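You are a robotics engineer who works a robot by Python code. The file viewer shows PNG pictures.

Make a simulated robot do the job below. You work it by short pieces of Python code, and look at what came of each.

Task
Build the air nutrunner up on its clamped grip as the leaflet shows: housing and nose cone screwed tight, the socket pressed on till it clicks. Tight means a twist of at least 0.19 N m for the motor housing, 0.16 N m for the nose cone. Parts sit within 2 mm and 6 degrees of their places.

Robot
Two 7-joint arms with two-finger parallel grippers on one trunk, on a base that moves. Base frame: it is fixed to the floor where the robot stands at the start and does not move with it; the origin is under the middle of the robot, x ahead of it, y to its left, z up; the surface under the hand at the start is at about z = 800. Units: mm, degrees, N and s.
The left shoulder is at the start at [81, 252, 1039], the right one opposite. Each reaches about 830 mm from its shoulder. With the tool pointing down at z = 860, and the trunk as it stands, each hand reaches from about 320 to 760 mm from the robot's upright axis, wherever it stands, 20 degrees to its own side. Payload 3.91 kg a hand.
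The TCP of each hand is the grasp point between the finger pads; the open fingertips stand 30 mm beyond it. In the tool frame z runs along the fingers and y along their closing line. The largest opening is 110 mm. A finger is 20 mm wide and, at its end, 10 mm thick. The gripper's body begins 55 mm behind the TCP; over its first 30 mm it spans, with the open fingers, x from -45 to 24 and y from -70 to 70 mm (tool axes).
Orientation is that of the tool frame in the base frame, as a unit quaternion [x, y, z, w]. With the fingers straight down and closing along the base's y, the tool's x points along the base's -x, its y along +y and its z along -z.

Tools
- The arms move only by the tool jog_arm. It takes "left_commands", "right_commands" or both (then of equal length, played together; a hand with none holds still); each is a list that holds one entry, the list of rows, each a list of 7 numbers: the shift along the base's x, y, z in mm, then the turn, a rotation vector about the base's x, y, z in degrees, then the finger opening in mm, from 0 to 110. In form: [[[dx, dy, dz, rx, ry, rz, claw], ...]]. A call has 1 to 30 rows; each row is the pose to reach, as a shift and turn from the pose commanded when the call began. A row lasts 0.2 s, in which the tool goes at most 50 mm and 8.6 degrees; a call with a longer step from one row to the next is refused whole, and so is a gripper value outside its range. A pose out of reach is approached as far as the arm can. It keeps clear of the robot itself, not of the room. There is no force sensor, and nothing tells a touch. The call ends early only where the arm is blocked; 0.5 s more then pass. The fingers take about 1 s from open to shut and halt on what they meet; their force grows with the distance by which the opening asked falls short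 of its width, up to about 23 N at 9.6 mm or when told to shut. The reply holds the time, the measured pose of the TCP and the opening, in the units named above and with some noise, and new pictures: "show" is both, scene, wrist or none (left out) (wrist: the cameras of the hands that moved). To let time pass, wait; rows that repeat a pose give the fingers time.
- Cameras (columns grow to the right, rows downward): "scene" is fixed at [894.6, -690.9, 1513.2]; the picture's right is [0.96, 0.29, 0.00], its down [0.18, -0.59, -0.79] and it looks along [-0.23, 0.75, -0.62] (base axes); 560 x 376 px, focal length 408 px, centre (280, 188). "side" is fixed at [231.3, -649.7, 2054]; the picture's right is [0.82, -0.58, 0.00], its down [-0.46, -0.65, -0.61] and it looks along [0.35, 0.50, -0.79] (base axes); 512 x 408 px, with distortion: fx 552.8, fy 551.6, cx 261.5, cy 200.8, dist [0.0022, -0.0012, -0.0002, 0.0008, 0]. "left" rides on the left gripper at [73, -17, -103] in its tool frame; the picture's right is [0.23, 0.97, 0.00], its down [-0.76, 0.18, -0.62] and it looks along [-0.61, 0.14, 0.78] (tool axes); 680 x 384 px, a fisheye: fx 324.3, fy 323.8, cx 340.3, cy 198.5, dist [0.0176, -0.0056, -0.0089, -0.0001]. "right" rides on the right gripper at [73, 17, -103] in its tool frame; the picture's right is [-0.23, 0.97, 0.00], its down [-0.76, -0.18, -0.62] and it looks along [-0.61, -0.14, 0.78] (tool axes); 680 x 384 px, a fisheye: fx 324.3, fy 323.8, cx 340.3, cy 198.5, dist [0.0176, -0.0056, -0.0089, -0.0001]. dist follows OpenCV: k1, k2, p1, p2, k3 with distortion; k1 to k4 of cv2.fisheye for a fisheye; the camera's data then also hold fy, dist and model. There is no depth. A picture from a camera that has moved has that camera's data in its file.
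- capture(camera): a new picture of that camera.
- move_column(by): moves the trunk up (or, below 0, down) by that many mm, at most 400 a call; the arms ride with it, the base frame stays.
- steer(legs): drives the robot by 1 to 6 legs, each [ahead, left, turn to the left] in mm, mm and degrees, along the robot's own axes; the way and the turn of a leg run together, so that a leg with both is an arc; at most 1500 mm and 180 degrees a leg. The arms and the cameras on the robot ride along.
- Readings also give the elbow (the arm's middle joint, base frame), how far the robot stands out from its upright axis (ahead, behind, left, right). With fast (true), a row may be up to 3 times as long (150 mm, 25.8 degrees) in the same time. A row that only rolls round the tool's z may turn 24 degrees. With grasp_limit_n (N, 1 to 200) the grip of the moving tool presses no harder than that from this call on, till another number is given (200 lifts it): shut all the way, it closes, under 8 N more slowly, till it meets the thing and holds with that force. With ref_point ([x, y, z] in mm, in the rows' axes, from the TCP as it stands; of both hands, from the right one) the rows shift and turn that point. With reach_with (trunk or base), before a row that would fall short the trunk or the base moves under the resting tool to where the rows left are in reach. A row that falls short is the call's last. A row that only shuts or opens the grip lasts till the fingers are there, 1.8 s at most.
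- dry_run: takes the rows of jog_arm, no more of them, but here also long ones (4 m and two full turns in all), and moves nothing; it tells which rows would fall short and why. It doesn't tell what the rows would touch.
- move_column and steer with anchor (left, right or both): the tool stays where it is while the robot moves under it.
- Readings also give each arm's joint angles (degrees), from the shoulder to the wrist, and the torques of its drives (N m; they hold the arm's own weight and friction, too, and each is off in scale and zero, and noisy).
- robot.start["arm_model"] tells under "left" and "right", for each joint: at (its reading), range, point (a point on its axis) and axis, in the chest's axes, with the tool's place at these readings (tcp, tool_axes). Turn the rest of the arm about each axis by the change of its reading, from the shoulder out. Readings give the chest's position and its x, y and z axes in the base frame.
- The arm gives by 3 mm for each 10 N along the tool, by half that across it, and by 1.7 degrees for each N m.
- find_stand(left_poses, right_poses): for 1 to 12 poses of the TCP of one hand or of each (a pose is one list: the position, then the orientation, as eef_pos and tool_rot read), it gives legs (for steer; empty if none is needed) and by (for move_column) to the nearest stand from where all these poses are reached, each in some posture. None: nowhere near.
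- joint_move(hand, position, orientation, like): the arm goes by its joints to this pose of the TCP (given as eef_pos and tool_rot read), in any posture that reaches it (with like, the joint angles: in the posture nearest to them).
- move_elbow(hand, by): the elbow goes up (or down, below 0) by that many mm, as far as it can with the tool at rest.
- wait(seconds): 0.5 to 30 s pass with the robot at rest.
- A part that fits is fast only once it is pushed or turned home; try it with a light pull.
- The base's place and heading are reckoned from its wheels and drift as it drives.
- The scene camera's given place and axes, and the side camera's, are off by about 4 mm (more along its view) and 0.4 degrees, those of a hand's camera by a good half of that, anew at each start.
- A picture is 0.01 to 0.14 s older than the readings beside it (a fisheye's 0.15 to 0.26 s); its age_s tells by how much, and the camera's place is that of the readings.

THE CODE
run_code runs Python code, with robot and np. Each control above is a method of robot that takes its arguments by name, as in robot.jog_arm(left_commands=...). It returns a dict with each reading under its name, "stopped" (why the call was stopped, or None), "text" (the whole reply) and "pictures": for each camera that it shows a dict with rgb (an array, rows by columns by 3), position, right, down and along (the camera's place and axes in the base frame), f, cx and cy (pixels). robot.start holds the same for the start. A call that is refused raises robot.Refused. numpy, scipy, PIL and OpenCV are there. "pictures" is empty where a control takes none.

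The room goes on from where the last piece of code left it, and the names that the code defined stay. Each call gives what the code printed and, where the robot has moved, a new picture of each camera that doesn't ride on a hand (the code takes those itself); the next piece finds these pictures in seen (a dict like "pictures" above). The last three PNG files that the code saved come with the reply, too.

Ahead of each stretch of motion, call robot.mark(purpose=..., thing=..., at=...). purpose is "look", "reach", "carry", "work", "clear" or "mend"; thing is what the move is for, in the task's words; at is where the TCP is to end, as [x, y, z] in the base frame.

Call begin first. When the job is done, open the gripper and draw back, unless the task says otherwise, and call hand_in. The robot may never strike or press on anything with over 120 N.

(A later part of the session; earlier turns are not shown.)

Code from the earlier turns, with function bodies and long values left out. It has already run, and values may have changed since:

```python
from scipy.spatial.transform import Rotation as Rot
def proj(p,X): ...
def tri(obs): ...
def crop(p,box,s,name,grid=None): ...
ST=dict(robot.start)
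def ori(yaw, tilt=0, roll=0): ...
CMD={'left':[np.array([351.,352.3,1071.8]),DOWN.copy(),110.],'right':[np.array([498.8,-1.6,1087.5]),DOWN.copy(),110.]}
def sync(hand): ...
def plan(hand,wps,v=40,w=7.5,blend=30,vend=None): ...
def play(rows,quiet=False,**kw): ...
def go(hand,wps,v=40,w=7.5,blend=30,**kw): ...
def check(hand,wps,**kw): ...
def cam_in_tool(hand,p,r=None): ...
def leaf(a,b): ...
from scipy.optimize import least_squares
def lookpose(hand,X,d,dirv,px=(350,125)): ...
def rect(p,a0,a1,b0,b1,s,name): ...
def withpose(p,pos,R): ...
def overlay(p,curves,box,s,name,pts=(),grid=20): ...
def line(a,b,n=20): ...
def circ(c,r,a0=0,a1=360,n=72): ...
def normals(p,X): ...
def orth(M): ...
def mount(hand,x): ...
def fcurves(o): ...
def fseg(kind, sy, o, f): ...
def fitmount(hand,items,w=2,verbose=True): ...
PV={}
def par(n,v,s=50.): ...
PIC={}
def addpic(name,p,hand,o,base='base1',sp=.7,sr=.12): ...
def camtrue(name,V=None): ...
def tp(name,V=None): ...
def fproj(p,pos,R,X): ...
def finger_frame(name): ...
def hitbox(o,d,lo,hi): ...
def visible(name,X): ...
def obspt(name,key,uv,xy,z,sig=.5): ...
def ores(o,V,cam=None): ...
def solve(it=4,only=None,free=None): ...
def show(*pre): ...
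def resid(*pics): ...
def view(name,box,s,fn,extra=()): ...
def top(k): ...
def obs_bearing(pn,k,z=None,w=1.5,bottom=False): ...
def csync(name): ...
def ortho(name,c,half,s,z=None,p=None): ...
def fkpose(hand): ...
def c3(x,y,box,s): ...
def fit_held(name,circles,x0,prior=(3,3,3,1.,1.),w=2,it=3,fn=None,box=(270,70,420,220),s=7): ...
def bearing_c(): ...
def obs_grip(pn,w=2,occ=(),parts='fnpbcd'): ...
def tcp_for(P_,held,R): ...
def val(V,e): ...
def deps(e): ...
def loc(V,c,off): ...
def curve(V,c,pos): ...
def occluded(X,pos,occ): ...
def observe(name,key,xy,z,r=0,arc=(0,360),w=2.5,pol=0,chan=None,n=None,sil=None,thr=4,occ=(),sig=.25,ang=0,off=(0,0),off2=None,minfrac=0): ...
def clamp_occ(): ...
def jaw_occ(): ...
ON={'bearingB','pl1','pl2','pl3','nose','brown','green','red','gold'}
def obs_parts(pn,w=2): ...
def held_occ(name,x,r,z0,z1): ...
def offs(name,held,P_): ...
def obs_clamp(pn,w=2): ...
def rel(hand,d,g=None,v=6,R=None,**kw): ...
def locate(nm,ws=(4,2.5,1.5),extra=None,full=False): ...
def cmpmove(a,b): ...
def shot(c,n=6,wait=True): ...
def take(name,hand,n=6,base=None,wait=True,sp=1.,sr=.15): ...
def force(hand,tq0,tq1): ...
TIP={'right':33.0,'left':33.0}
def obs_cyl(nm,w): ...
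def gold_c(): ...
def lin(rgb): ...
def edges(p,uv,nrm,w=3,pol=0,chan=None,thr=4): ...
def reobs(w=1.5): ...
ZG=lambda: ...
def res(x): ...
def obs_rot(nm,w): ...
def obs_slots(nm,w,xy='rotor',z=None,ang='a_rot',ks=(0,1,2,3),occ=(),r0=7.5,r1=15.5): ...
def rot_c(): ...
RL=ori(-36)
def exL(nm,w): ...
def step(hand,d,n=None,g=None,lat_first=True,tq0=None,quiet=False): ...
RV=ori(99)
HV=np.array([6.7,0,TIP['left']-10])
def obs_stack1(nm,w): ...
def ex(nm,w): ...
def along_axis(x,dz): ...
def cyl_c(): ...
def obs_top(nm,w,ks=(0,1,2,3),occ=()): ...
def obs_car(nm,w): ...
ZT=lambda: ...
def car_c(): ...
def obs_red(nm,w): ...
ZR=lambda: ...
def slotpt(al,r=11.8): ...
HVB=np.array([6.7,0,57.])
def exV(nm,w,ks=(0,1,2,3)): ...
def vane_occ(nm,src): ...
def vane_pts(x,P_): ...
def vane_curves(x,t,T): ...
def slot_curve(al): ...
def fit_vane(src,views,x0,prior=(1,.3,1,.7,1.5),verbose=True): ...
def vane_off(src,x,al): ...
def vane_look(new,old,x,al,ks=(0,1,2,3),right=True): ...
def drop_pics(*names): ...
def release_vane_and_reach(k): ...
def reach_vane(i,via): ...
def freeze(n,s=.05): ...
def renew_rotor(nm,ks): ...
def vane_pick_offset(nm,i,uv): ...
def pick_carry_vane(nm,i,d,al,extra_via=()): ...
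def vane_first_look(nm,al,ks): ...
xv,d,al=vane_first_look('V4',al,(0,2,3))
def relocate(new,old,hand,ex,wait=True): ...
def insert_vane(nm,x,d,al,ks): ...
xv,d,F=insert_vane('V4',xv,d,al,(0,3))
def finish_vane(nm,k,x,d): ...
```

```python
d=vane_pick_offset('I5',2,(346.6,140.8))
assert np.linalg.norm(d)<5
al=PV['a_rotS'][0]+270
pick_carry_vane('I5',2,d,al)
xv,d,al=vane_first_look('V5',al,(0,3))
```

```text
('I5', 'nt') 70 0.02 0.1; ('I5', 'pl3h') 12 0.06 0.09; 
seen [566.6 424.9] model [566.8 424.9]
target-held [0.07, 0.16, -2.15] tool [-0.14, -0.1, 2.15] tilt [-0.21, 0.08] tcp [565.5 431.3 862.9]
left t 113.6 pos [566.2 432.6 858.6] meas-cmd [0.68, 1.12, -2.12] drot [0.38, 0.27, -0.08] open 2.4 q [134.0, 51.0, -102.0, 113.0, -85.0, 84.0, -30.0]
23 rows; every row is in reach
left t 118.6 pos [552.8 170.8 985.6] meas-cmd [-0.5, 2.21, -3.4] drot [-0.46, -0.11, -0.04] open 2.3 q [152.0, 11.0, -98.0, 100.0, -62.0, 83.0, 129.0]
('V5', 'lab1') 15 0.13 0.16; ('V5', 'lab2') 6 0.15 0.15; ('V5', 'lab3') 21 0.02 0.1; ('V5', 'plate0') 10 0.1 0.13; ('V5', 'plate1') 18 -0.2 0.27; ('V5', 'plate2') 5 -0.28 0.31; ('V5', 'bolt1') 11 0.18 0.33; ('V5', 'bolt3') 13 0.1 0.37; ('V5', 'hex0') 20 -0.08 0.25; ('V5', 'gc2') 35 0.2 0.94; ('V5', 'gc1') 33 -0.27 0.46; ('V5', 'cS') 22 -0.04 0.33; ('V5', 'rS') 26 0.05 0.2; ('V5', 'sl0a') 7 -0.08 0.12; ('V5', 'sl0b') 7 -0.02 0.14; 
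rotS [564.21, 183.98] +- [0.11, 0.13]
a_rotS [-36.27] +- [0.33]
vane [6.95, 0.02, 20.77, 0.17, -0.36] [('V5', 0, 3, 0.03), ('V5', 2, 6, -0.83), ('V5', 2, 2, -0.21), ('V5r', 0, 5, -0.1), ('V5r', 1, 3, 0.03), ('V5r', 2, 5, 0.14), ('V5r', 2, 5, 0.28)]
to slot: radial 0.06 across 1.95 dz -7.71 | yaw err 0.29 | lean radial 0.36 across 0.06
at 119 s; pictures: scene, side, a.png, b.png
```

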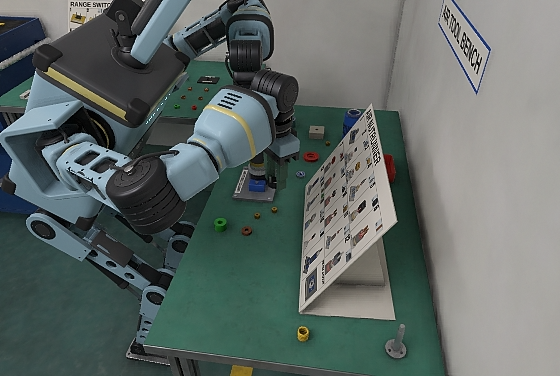

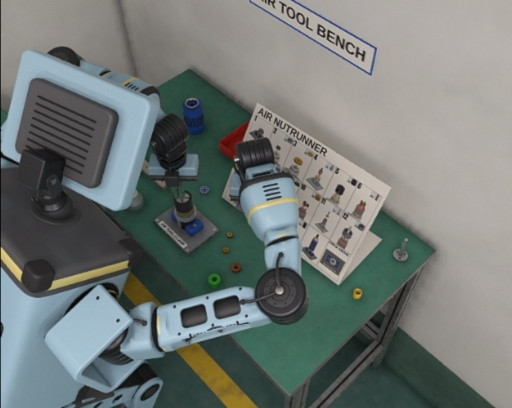

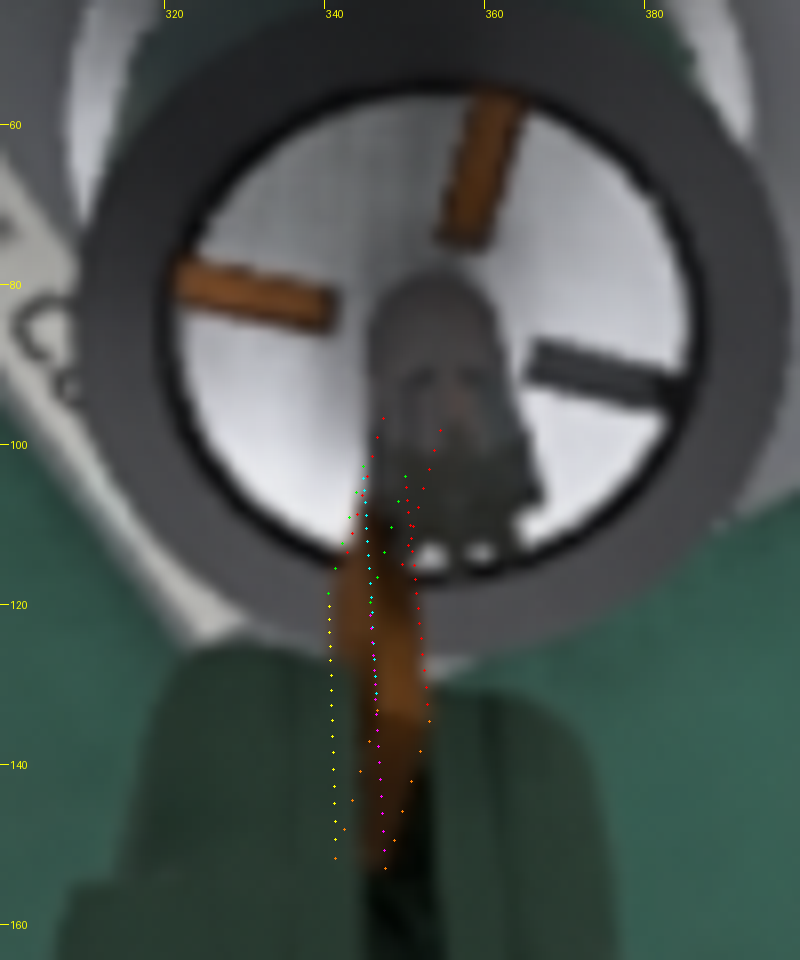

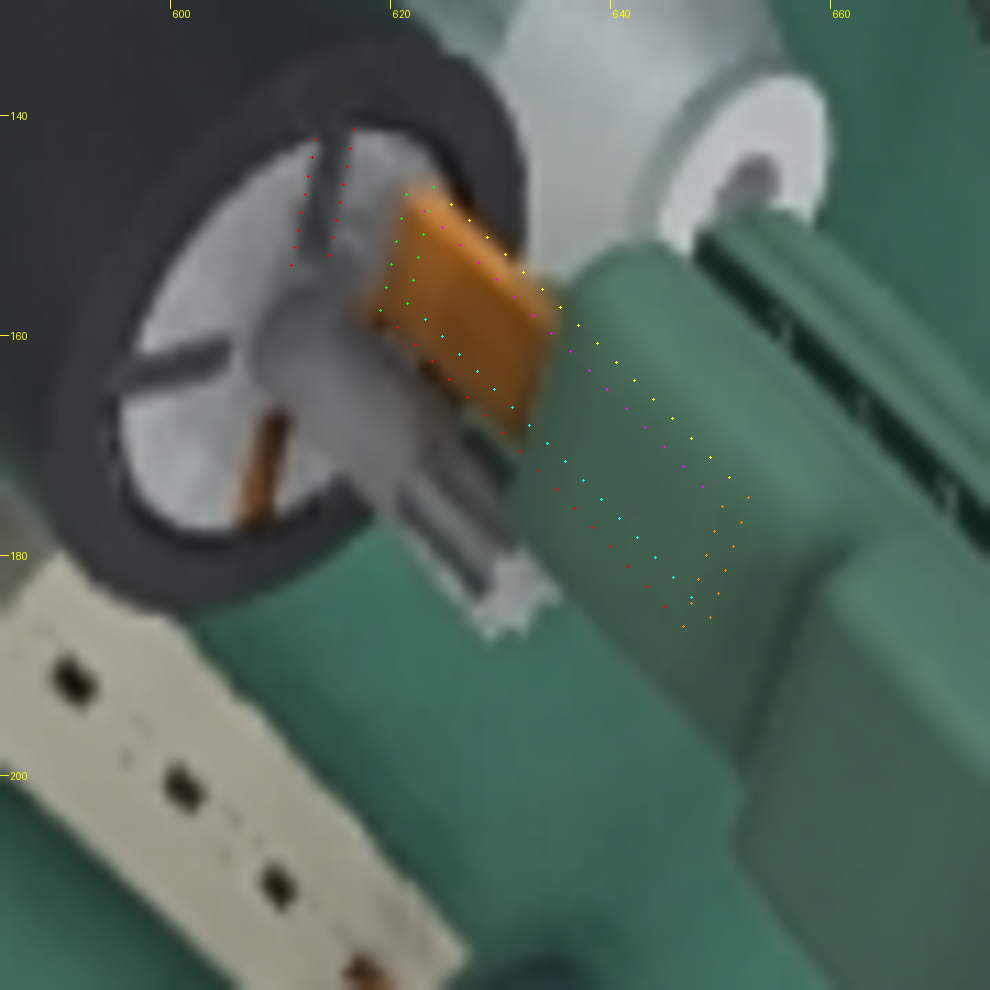

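```python
xv,d,F=insert_vane('V5',xv,d,al,(0,3))
```

```text
asked [1.3, -1.02, -5.71] moved [2.57, -0.74, -6.38] force [ 1.8 -1.7 -0.5]
vision [ 2.4  -0.81 -5.94] fk [ 2.5  -0.74 -6.38] read [ 1.6 -1.4 -4.3] cam [ 2.6 -0.5 -6. ] cmd [ 1.3  -1.02 -5.71]
vane [6.97, -0.05, 20.62, 0.21, -0.19] [('V5a', 2, 3, 0.08), ('V5ar', 0, 4, 0.15), ('V5ar', 1, 3, -0.09), ('V5ar', 2, 5, 0.0), ('V5ar', 2, 4, 0.12)]
to slot: radial 0.96 across -0.38 dz -1.92 | yaw err 0.27 | lean radial 0.16 across 0.03
asked [-0.7, -0.44, -5.12] moved [-0.38, -0.3, -4.93] force [-1.1 -0.4  1.1]
vision [-0.27 -0.22 -4.73] fk [-0.38 -0.37 -4.93] read [ 1.  -0.9 -4.9] cam [-0.3 -1.5 -4.8] cmd [-0.7  -0.44 -5.12]
vane [6.93, -0.03, 20.62, 0.22, -0.27] [('V5b', 2, 2, -0.23), ('V5br', 2, 3, 0.07), ('V5br', 2, 2, -0.02)]
to slot: radial 0.57 across -0.29 dz 2.81 | yaw err 0.24 | lean radial 0.21 across 0.01
[ 1.2 -0.8 -0.5]
at 122 s; pictures: scene, side, b.png
```

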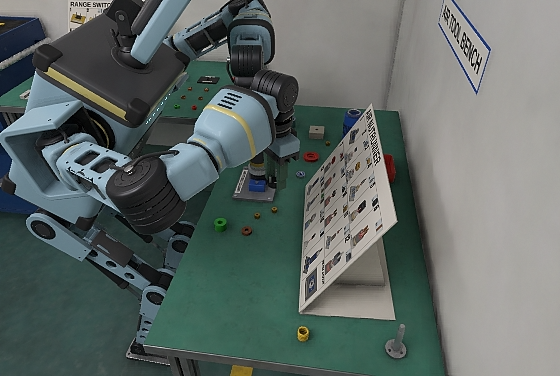

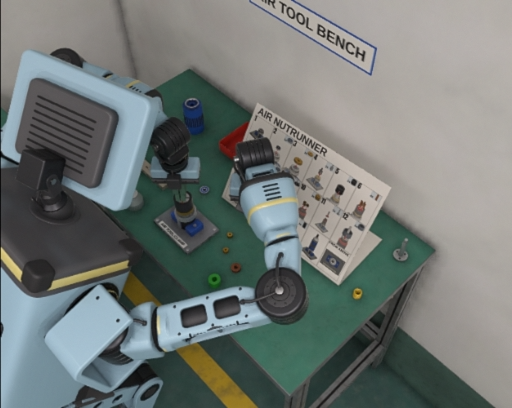

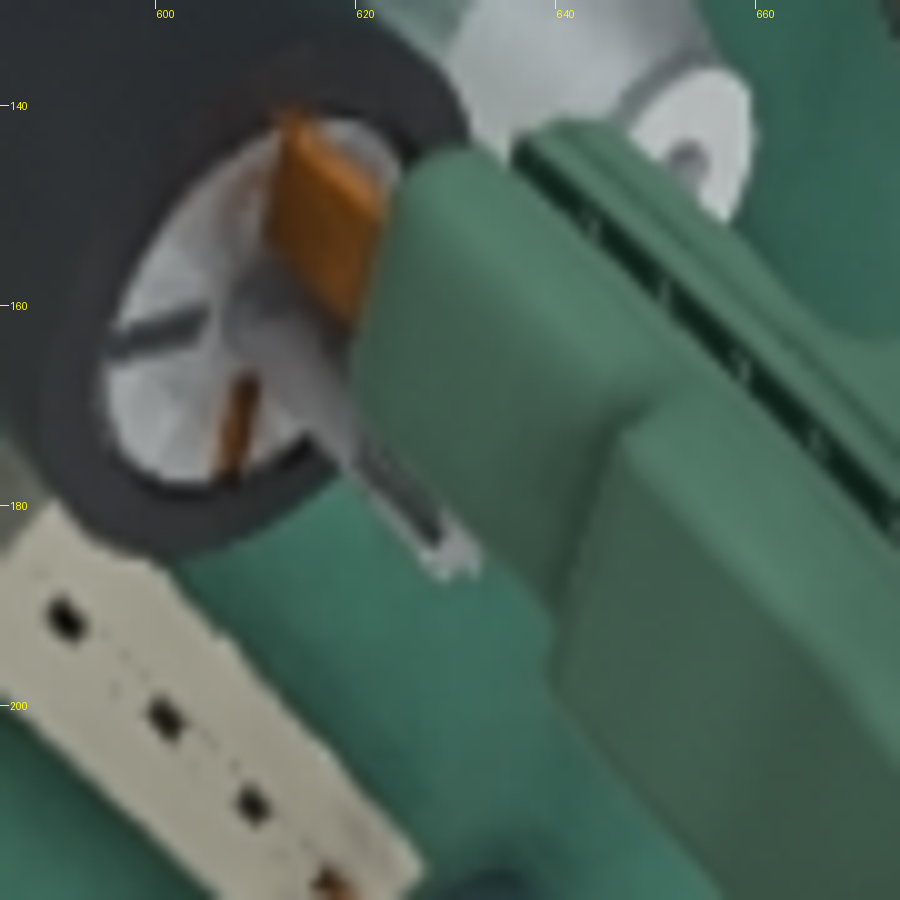

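```python
finish_vane('V5b',3,xv,d)
reach_vane(3,[([552,320,1000],ori(160),None,40)])
take('I6','left');take('W3r','right',wait=False)
drop_pics('V5a','V5ar','V5b','V5br');renew_rotor('W3r',(0,))
crop(PIC['W3r'],(580,125,655,200),10,'b.png',20);crop(PIC['I6'],(320,95,380,165),14,'c.png',10)
```

```text
asked [-0.28, -0.14, -17.65] moved [-1.07, -0.69, -18.27] force [ 0.1 -1.6  0.3]
left t 129.4 pos [561.  466.2 858.7] meas-cmd [1.2, -0.64, -4.02] drot [0.31, 0.19, 0.08] open 15.6 q [128.0, 56.0, -95.0, 113.0, -88.0, 89.0, -34.0]
rotS [564.43, 183.46] +- [0.15, 0.22]
a_rotS [-35.75] +- [0.75]
cylS [564.02, 183.82] +- [0.17, 0.24]
at 130 s; pictures: scene, side, b.png, c.png
```

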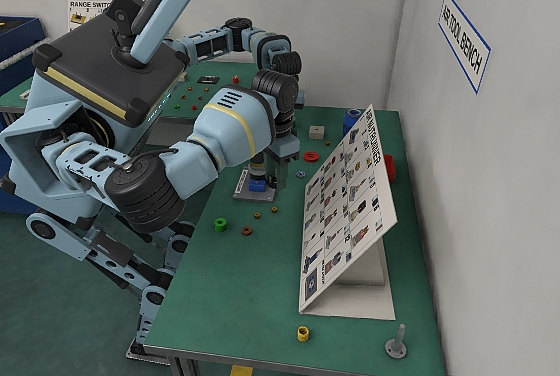

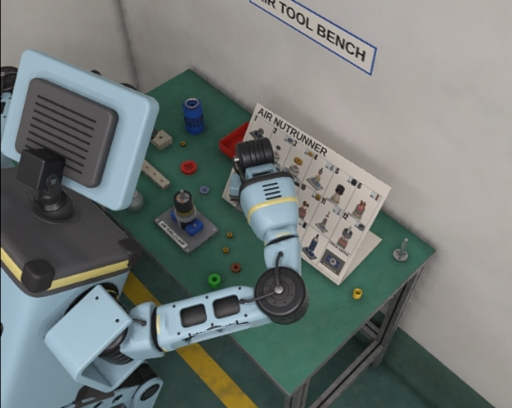

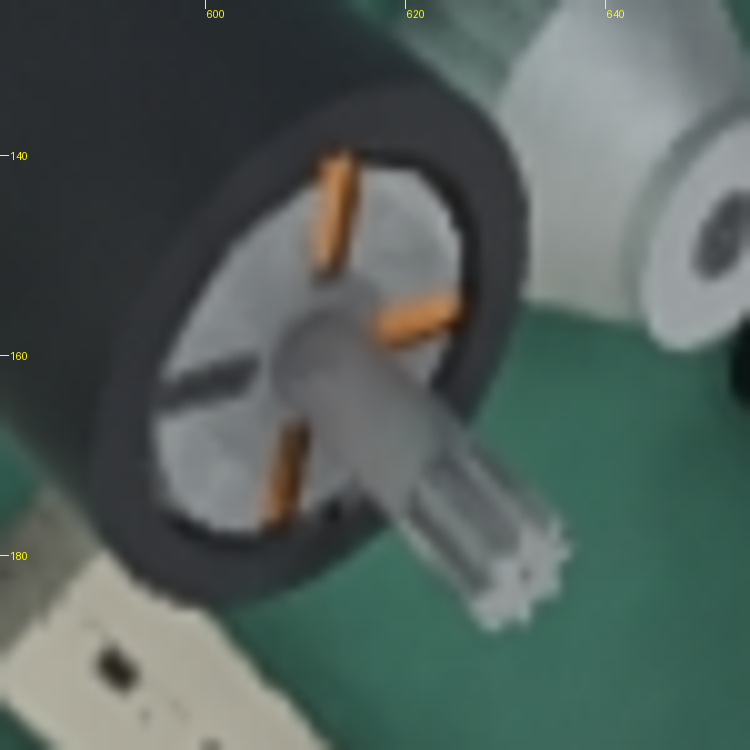

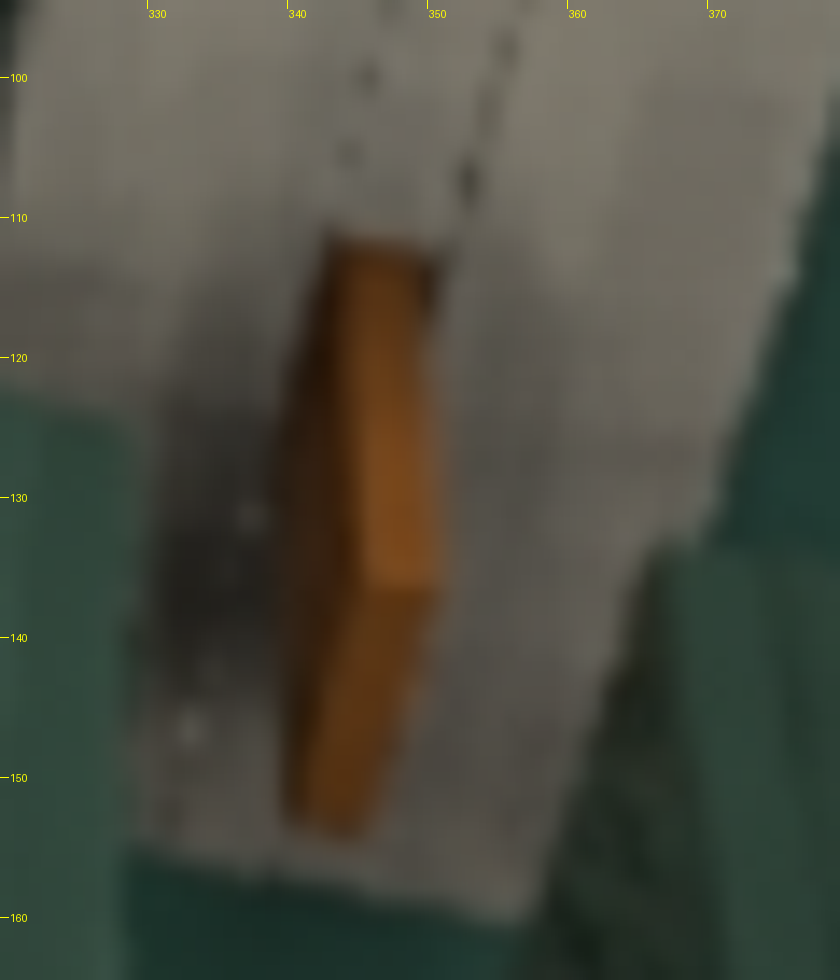

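```python
d=vane_pick_offset('I6',3,(345.5,145.1))
assert np.linalg.norm(d)<5
al=PV['a_rotS'][0]
pick_carry_vane('I6',3,d,al)
xv,d,al=vane_first_look('V6',al,(0,))
```

```text
seen [560.4 461.8] model [560.8 460.2]
target-held [-0.17, 2.0, -1.49] tool [-2.0, -0.14, 1.5] tilt [-0.12, 0.22] tcp [559.5 466.3 862.2]
left t 131.0 pos [560.5 468.7 859.1] meas-cmd [1.19, 0.26, -1.62] drot [-0.32, -0.03, 0.08] open 2.1 q [128.0, 57.0, -94.0, 113.0, -88.0, 88.0, -35.0]
23 rows; every row is in reach
left t 136.1 pos [580.5 171.9 985.9] meas-cmd [1.06, -0.75, -3.1] drot [-0.11, 0.4, 0.47] open 2.6 q [138.0, 10.0, -83.0, 94.0, -75.0, 98.0, -139.0]
('V6', 'lab0') 6 -0.1 0.11; ('V6', 'lab1') 14 0.02 0.07; ('V6', 'lab3') 8 0.02 0.06; ('V6', 'plate0') 30 0.03 0.11; ('V6', 'plate1') 12 -0.01 0.25; ('V6', 'plate2') 14 -0.12 0.18; ('V6', 'bolt2') 12 -0.04 0.23; ('V6', 'hex0') 18 -0.04 0.36; ('V6', 'gc2') 40 0.46 0.92; ('V6', 'gc1') 28 -0.37 0.39; ('V6', 'cS') 34 -0.0 0.16; ('V6', 'rS') 33 -0.0 0.33; ('V6', 'bolt0') 13 0.34 0.48; ('V6', 'bolt1') 10 0.0 0.37; 
rotS [564.27, 183.87] +- [0.12, 0.13]
a_rotS [-36.61] +- [0.82]
vane [7.07, -0.12, 20.07, -0.51, 0.74] [('V6', 2, 5, 0.08), ('V6', 2, 2, 0.0), ('V6r', 0, 6, -0.05), ('V6r', 1, 2, 0.82), ('V6r', 2, 4, 0.27), ('V6r', 2, 3, 0.18)]
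to slot: radial 1.43 across 0.36 dz -7.73 | yaw err -1.19 | lean radial -0.82 across 0.26
at 137 s; pictures: scene, side, a.png, b.png
```

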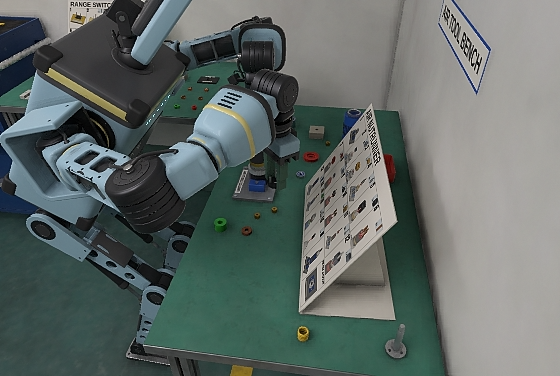

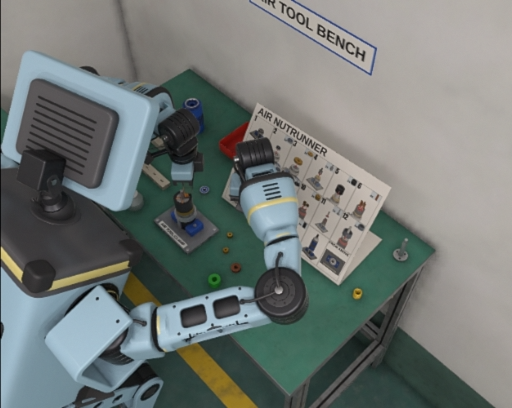

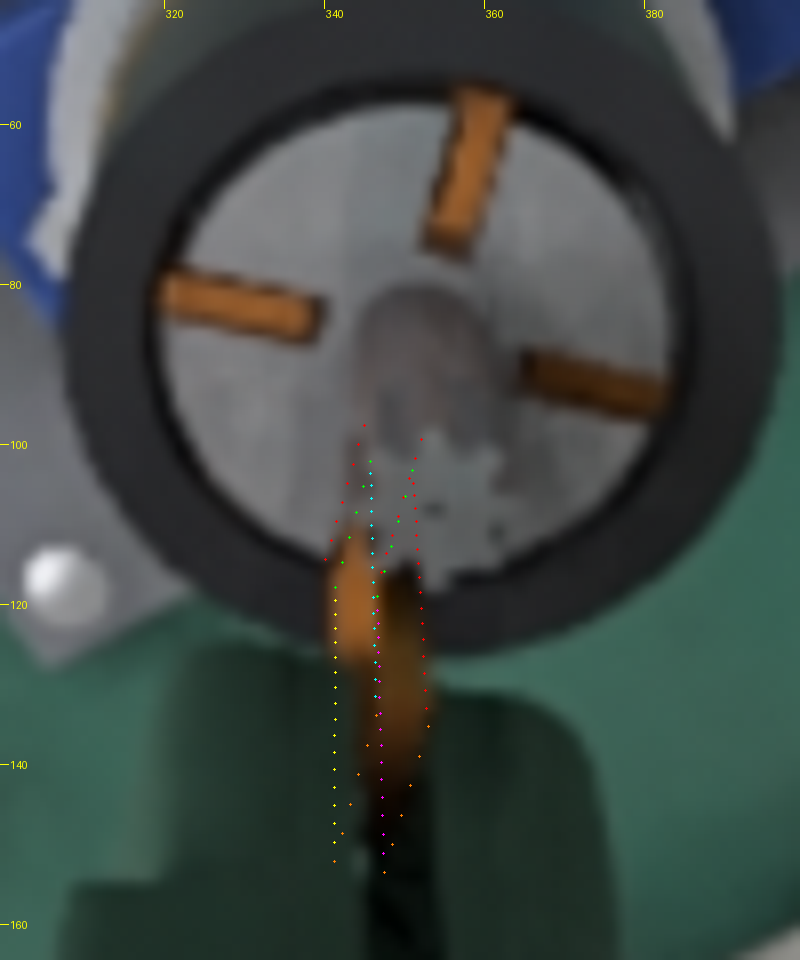

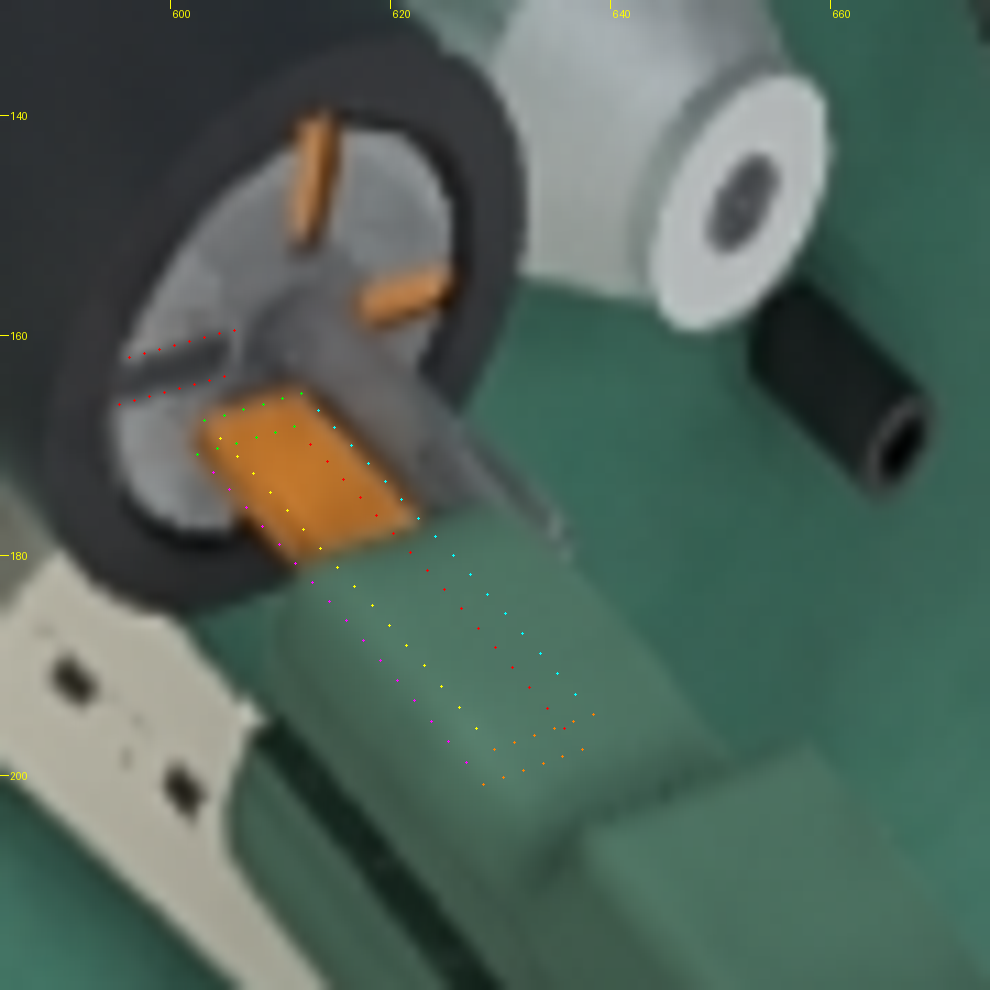

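```python
PV['a_rotS'][:]=-36.3;al=-36.3
xv,d,F=insert_vane('V6',xv,d,al,(0,))
```

```text
asked [1.16, -0.48, -5.73] moved [1.52, -0.52, -6.32] force [ 0.3  0.1 -0.2]
vision [ 1.7  -0.51 -5.83] fk [ 1.42 -0.52 -6.28] read [ 1.5  0.2 -4.9] cam [ 1.2 -2.  -5.4] cmd [ 1.16 -0.48 -5.73]
vane [7.14, -0.1, 19.9, -0.49, 0.76] [('V6a', 2, 5, 0.05), ('V6a', 2, 2, -0.03), ('V6ar', 0, 6, -0.08), ('V6ar', 1, 3, 0.69), ('V6ar', 2, 4, 0.19)]
to slot: radial -0.18 across -0.21 dz -2.06 | yaw err -0.83 | lean radial -0.81 across 0.25
asked [-0.21, -0.05, -5.26] moved [-0.2, 0.01, -4.69] force [ 0.6  0.8 -0.1]
vision [-0.17 -0.05 -5.07] fk [ 0.22  0.44 -4.57] read [ 0.1 -0.5 -4.7] cam [ 0.9  0.2 -6.1] cmd [-0.21 -0.05 -5.26]
vane [7.0, -0.09, 19.9, -0.57, 0.67] [('V6b', 2, 2, 0.16), ('V6br', 2, 2, 0.05)]
to slot: radial -0.24 across -0.12 dz 3.01 | yaw err -0.82 | lean radial -0.75 across 0.32
[-1.4  2.1 -1. ]
at 139 s; pictures: scene, side, b.png
```

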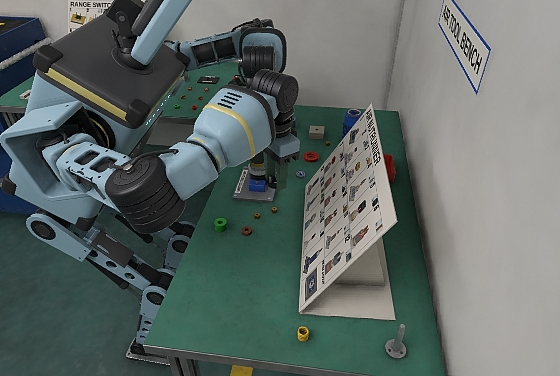

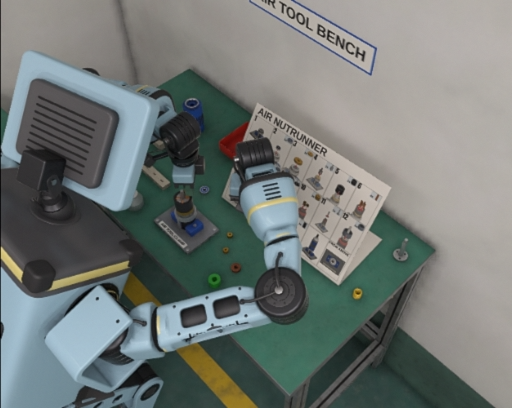

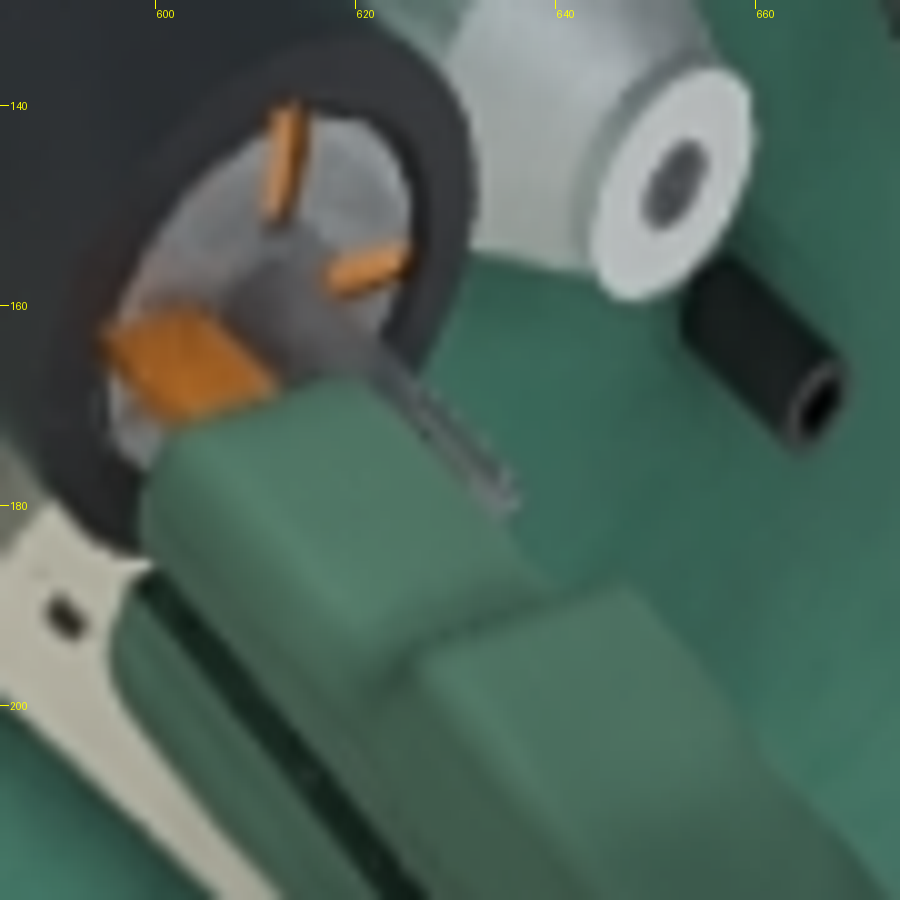

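```python
finish_vane('V6b',4,xv,d)
tgt=np.r_[PV['red'],ZT()+TIP['left']+7]
robot.mark(purpose='reach',thing='front end plate (red)',at=(tgt-[0,0,5]).tolist())
r=go('left',[([615,255,995],ori(-20),50,40),(tgt+[0,0,50],ori(0),64,45),(tgt,None,62,22)],blend=30,grasp_limit_n=200)
take('M1','left');take('W4r','right',wait=False)
drop_pics('V6a','V6ar','V6b','V6br');renew_rotor('W4r',())
crop(PIC['W4r'],(580,125,655,200),10,'b.png',20)
def obs_red(nm,w):
    observe(nm,'redo','red',top('red'),'r_red',arc=(90,270),w=w,chan=(-1,.5,0));observe(nm,'redb','red','zt','r_red',arc=(-50,50),w=w,chan=(-1,1,0),sig=.5)
    observe(nm,'redn','red',top('red'),'r_red',arc=(-50,50),w=min(w,2.5),chan=(-1,0,0),sig=.3)
par('r_red',23.9,.1)
locate('M1',ws=(6,4,2.5,1.5),extra=obs_red,full=True);resid('M1');show('red','h_red','r_red','d_M')
view('M1',(100,0,620,260),3,'a.png')
d=offs('M1',np.array([0,0,TIP['left']]),[*PV['red'],ZT()])
```

```text
asked [-0.13, 0.02, -16.72] moved [-0.88, -0.32, -17.33] force [ 2.  -1.2  1. ]
left t 145.6 pos [672.5 362.7 836.4] meas-cmd [2.06, 1.43, -2.68] drot [0.11, -0.11, 0.23] open 62.3 q [123.0, 30.0, -93.0, 87.0, -90.0, 87.0, -133.0]
rotS [564.36, 183.47] +- [0.15, 0.22]
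a_rotS [-36.3] +- [0.82]
cylS [564.24, 183.85] +- [0.17, 0.24]
('M1', 'bBo') 61 0.04 0.13; ('M1', 'redo') 64 -0.08 0.17; ('M1', 'redb') 33 0.18 0.31; ('M1', 'redn') 35 -0.11 0.16; 
red [670.39, 362.04] +- [0.32, 0.32]
h_red [9.83] +- [0.19]
r_red [23.78] +- [0.06]
d_M1 [0.81, -1.62, -0.12, -0.21, 0.12, 0.06] +- [0.37, 0.34, 0.36, 0.11, 0.14, 0.1]
target-held [0.63, -1.76, -7.68] tool [-0.63, -1.72, 7.69] tilt [-0.06, -0.35] tcp [669.8 364.  839.7]
at 146 s; pictures: scene, side, b.png, a.png
```

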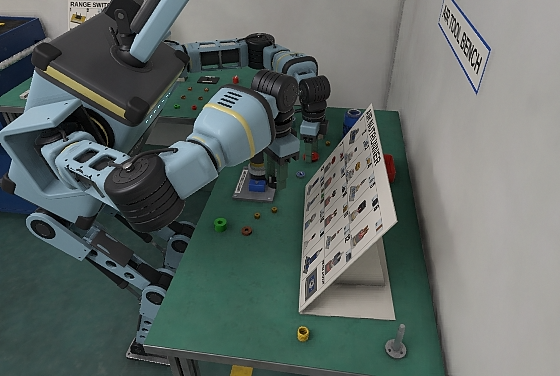

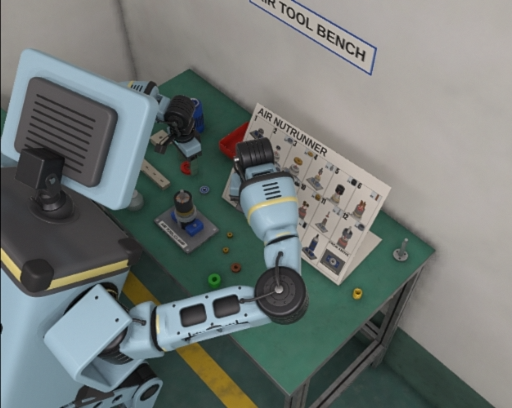

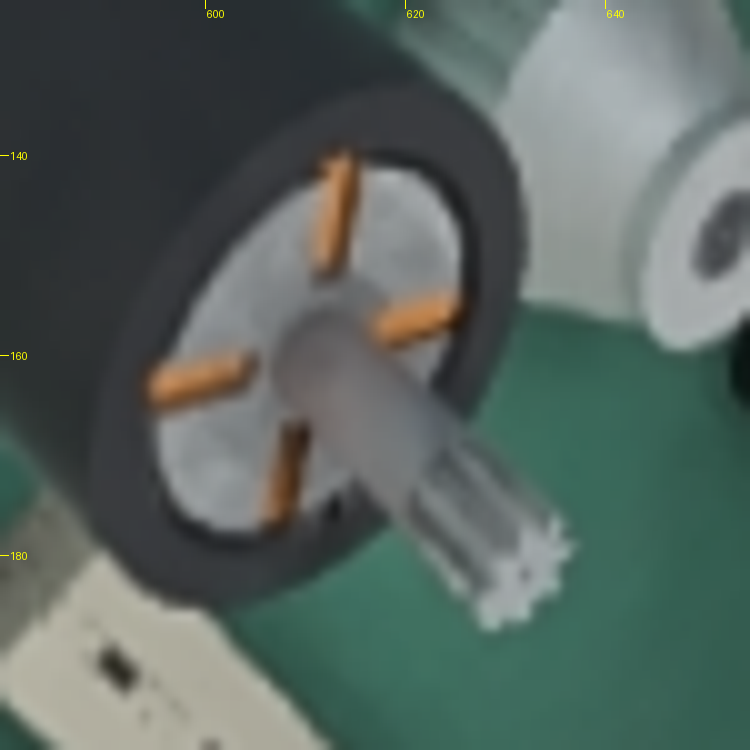

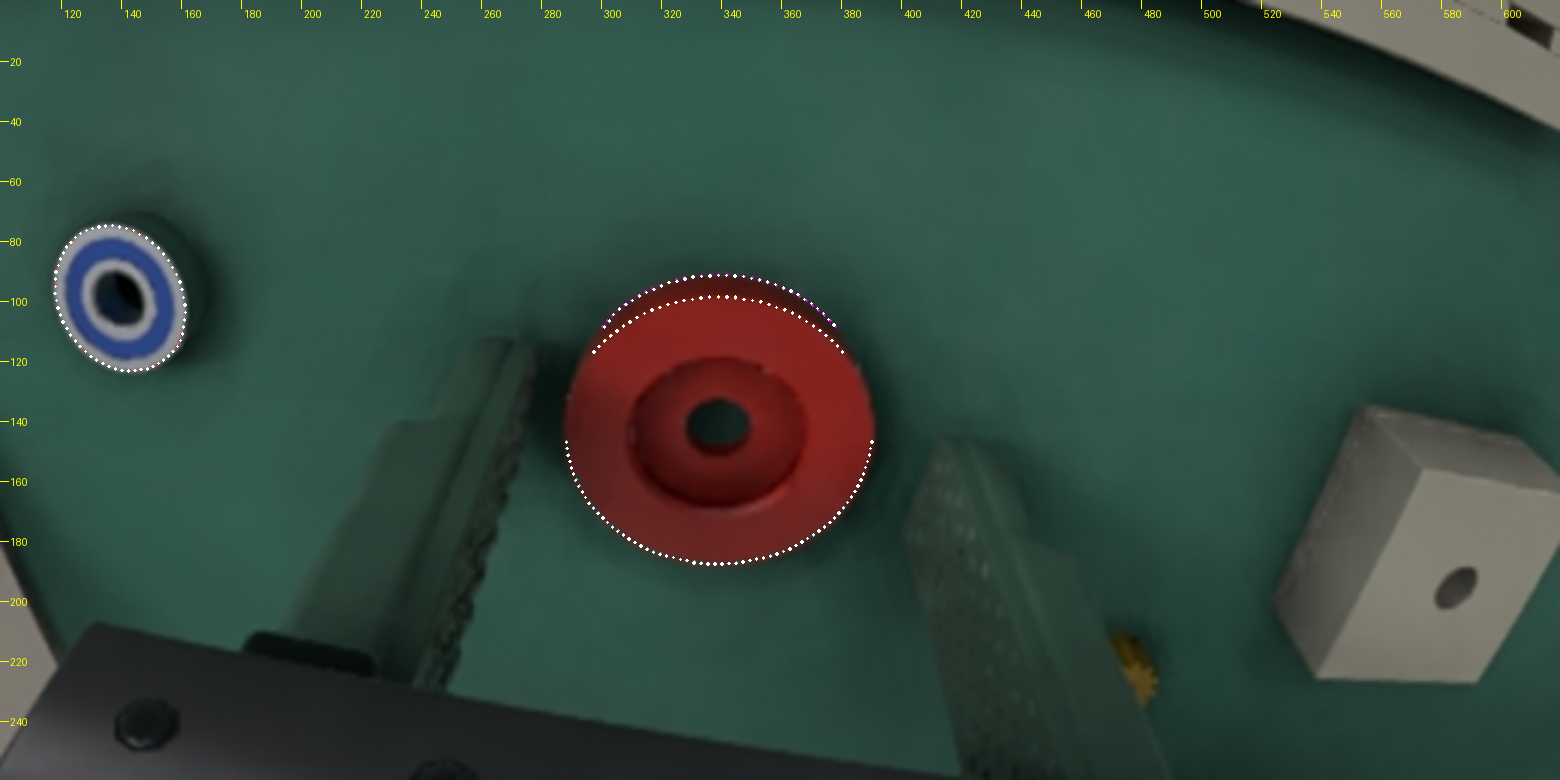

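```python
Xtip,e=tri([(tp('V6'),*c3(434,509,(300,45),8)),(tp('W4r'),*c3(522,570,(580,125),10))]);print(Xtip,e,Xtip[2]-ZG())
t,T=finger_frame('M1');csync('M1');Rr=ori(0);c=np.r_[PV['red'],ZT()+TIP['left']+2]
r=play({'left':[(c+[0,0,2],Rr,56),(c,Rr,52),(c,Rr,48),(c,Rr,43),(c,Rr,43)]})
ON.discard('red')
hd=np.array([0,0,24.6])
tgt=tcp_for(Xtip+[0,0,9+6],hd,RL)
robot.mark(purpose='carry',thing='front end plate (red)',at=(tgt-[0,0,34]).tolist())
r=go('left',[(c+[0,0,60],None,None,30),([610,270,1000],ori(-22),None,45),(tgt+[0,0,14],RL,None,40),(tgt,None,None,10)],blend=30)
take('N1','left');take('N1r','right',wait=False)
def red_c(): return [(23.8,0,(90,270),dict(chan=(-1,.5,0))),(23.8,0,(-50,50),dict(chan=(-1,0,0))),(23.8,9,(-45,45),dict(chan=(-1,1,0)))]
hd=fit_held('N1',red_c(),[0,0,24.6],prior=(3,3,3,.5,.5),w=4,fn='a.png',box=(270,30,420,220),s=6)
crop(PIC['N1r'],(570,110,680,230),8,'b.png',20)
```

```text
[563.9 184.5 953.2] [array([0.1, 0.1]), array([ 0., -0.])] 73.21945265384375
left t 147.4 pos [672.4 359.4 832.5] meas-cmd [2.01, -2.64, -1.49] drot [0.57, -0.11, 0.0] open 47.0 q [123.0, 29.0, -93.0, 87.0, -90.0, 87.0, -133.0]
left t 149.8 pos [565.8 181.1 990.3] meas-cmd [1.91, -3.41, -2.52] drot [0.62, -0.32, 0.11] open 47.0 q [138.0, 12.0, -82.0, 98.0, -74.0, 99.0, -138.0]
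held [1.04, -0.04, 24.07, 0.58, 0.16] [(43, -0.03), (24, 0.01), (24, 0.01)]
at 150 s; pictures: scene, side, a.png, b.png
```

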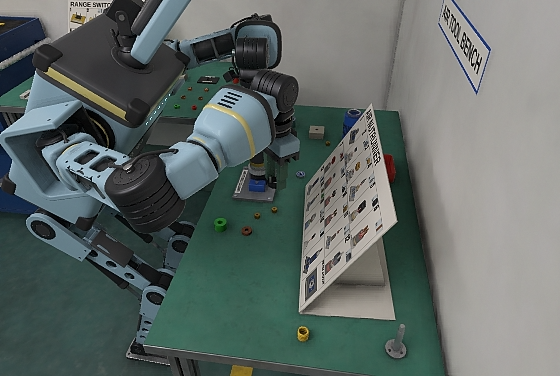

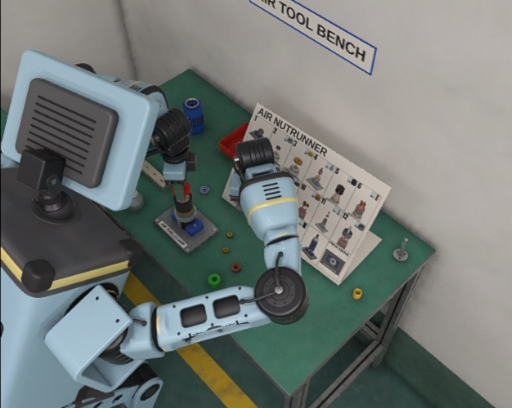

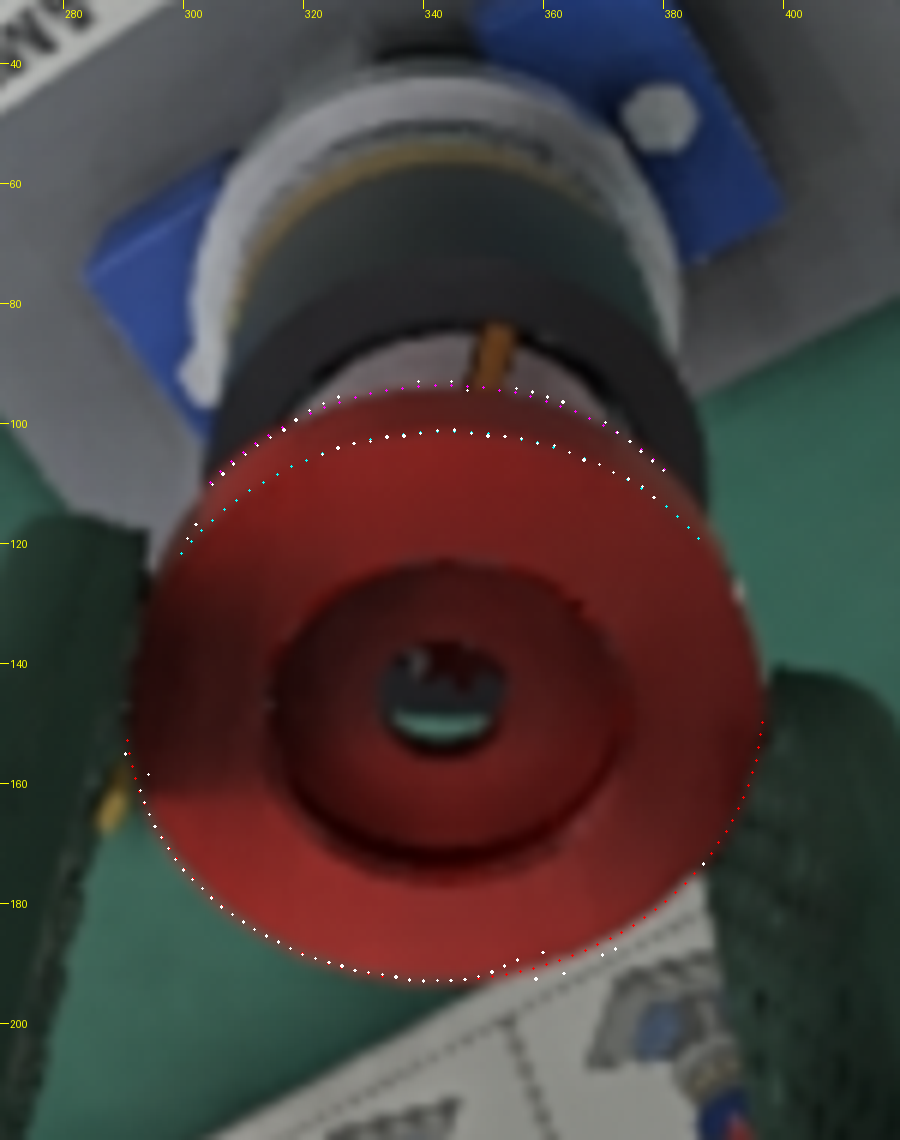

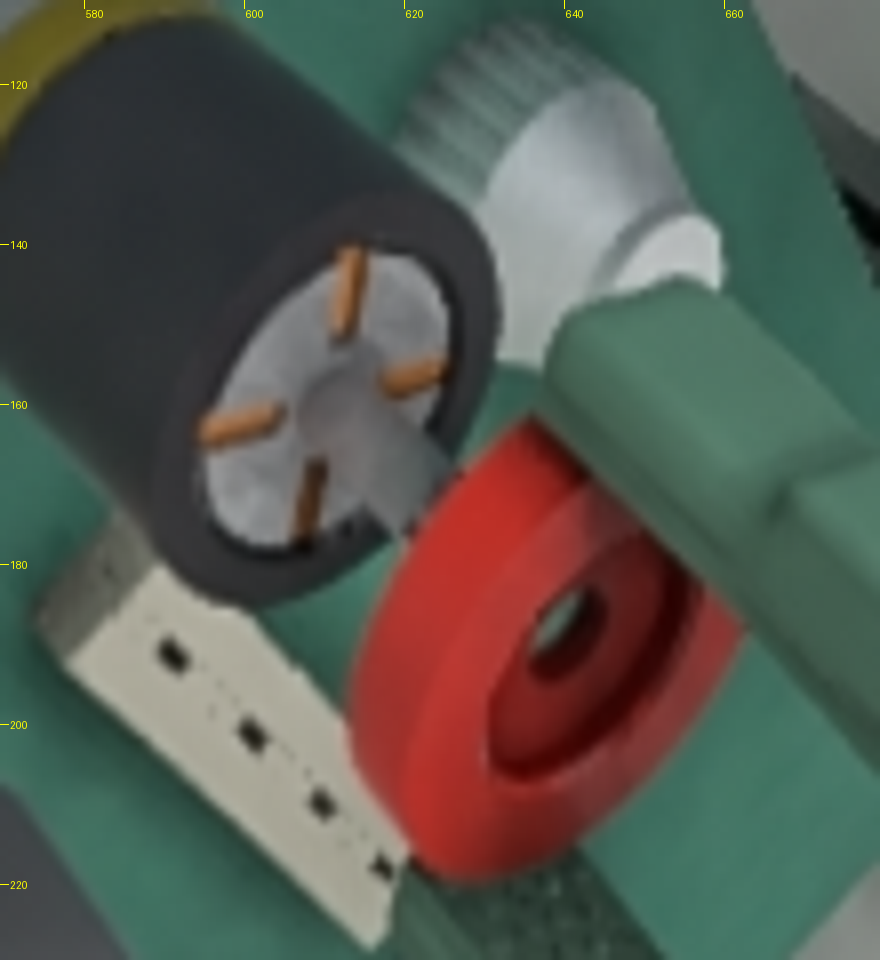

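```python
def finger_hides(src,campos,X):
    t,T=finger_frame(src);ct=(campos-t)@T;Xt=(X-t)@T;o=PIC[src]['o']/2;hid=np.zeros(len(X),bool)
    for lo,hi in [((-11.3,o-.3,0),(11.3,o+11.5,33)),((-12,o-.3,-22),(12,o+18,7)),((-13,o-.3,-60),(13,o+22,-20))]:
        hid|=hitbox(ct,Xt-ct,lo,hi)|hitbox(ct,Xt-ct,(lo[0],-hi[1],lo[2]),(hi[0],-lo[1],hi[2]))
    return hid
def fit_held2(src,views,x0,prior=(2,2,2,.7,.7),w=2.5,occ=(),fns=None):
    t,T=finger_frame(src);x=np.r_[x0,np.zeros(5-len(x0))];xp=x.copy()
    def cv_(x,c,cam):
        r,dz,arc,kw=c[:4];oc=np.array(c[4] if len(c)>4 else (0,0.))
        dv=cam[:2]-xp[:2]-oc;a0=np.arctan2(dv[1],dv[0])
        if arc[0]=='sil':
            a=a0+arc[1]*np.arccos(r/np.linalg.norm(dv));P_=line((r*np.cos(a),r*np.sin(a),dz),(r*np.cos(a),r*np.sin(a),arc[2]),14)
        else: P_=circ((0,0,dz),r,np.degrees(a0)+arc[0],np.degrees(a0)+arc[1],int(np.clip(r*np.radians(arc[1]-arc[0])*.8,8,60)))
        Q=Rot.from_rotvec(np.radians([x[3],x[4],0]));P_=P_+np.r_[oc,0];C=np.c_[0*P_[:,:2]+oc,P_[:,2]]
        return t+(x[:3]+Q.apply(P_))@T.T,t+(x[:3]+Q.apply(C))@T.T
    for it in range(3):
        ob=[]
        for nm,cs in views.items():
            q=tp(nm);cam=(q['position']-t)@T
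            for c in cs:
                X,C=cv_(x,c,cam);uv,nr=normals(q,X);out=proj(q,X+.05*(X-C))-uv;nr*=np.sign((out*nr).sum(1))[:,None]
                e,ok,b=edges(PIC[nm],uv,nr,w if it==0 else 1.5,**c[3]);ok&=visible(nm,X)&~occluded(X,q['position'],occ)
                if nm!=src: ok&=~finger_hides(src,q['position'],X)
                if ok.sum()>2: ob.append((nm,q,cam,c,e,nr,ok))
        rr=lambda x,o:((proj(o[1],cv_(x,o[3],o[2])[0])-o[4])*o[5]).sum(1)[o[6]]
        x=least_squares(lambda x:np.r_[np.concatenate([rr(x,o)/.4 for o in ob]),(x-xp)/prior],x,loss='cauchy').x
    print('held',x.round(2).tolist(),[(o[0],int(o[6].sum()),round(float(np.median(rr(x,o))),2)) for o in ob])
    for nm,(fn,box,s) in (fns or {}).items():
        overlay(tp(nm),[cv_(x,o[3],o[2])[0] for o in ob if o[0]==nm],box,s,fn,[o[4][o[6]] for o in ob if o[0]==nm])
    return x
def exS(nm,w): obs_grip(nm,min(w,2),parts='bcd')
def locate_pair(nm,hx,r,h,first=True,old=None,obs='r',obs_from='K2'):
    if first: held_occ(nm,hx,r,hx[2],hx[2]+h);locate(nm,ws=(6,4,2.5,1.5),extra=exS)
    t,T=finger_frame(nm);c=t+T@hx[:3]
    PV['d_'+nm+obs][:]=PV['d_'+obs_from];PIC[nm+obs]['occ']=[(c[:2],r+1,c[2]-h,c[2]),(c[:2],r+18,t[2]-32,t[2]+50)];locate(nm+obs,extra=exS)
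locate_pair('N1',hd,24,9)
red_r=[(23.8,9,(-75,75),dict(chan=(-1,.6,0))),(23.8,0,(100,260),dict(chan=(-1,.6,0)))]
hd=fit_held2('N1',{'N1':red_c(),'N1r':red_r},hd,fns={'N1r':('b.png',(590,140,680,230),10)})
d=offs('N1',along_axis(hd,9),Xtip)
```

```text
held [0.78, -0.07, 24.56, 0.09, -0.07] [('N1', 40, -0.09), ('N1', 22, -0.13), ('N1', 20, -0.05), ('N1r', 11, -0.16), ('N1r', 11, -0.05)]
target-held [0.93, 1.8, -6.4] tool [0.3, 1.94, 6.42] tilt [0.26, 0.46] tcp [563.5 182.1 993.2]
at 150 s; pictures: b.png
```

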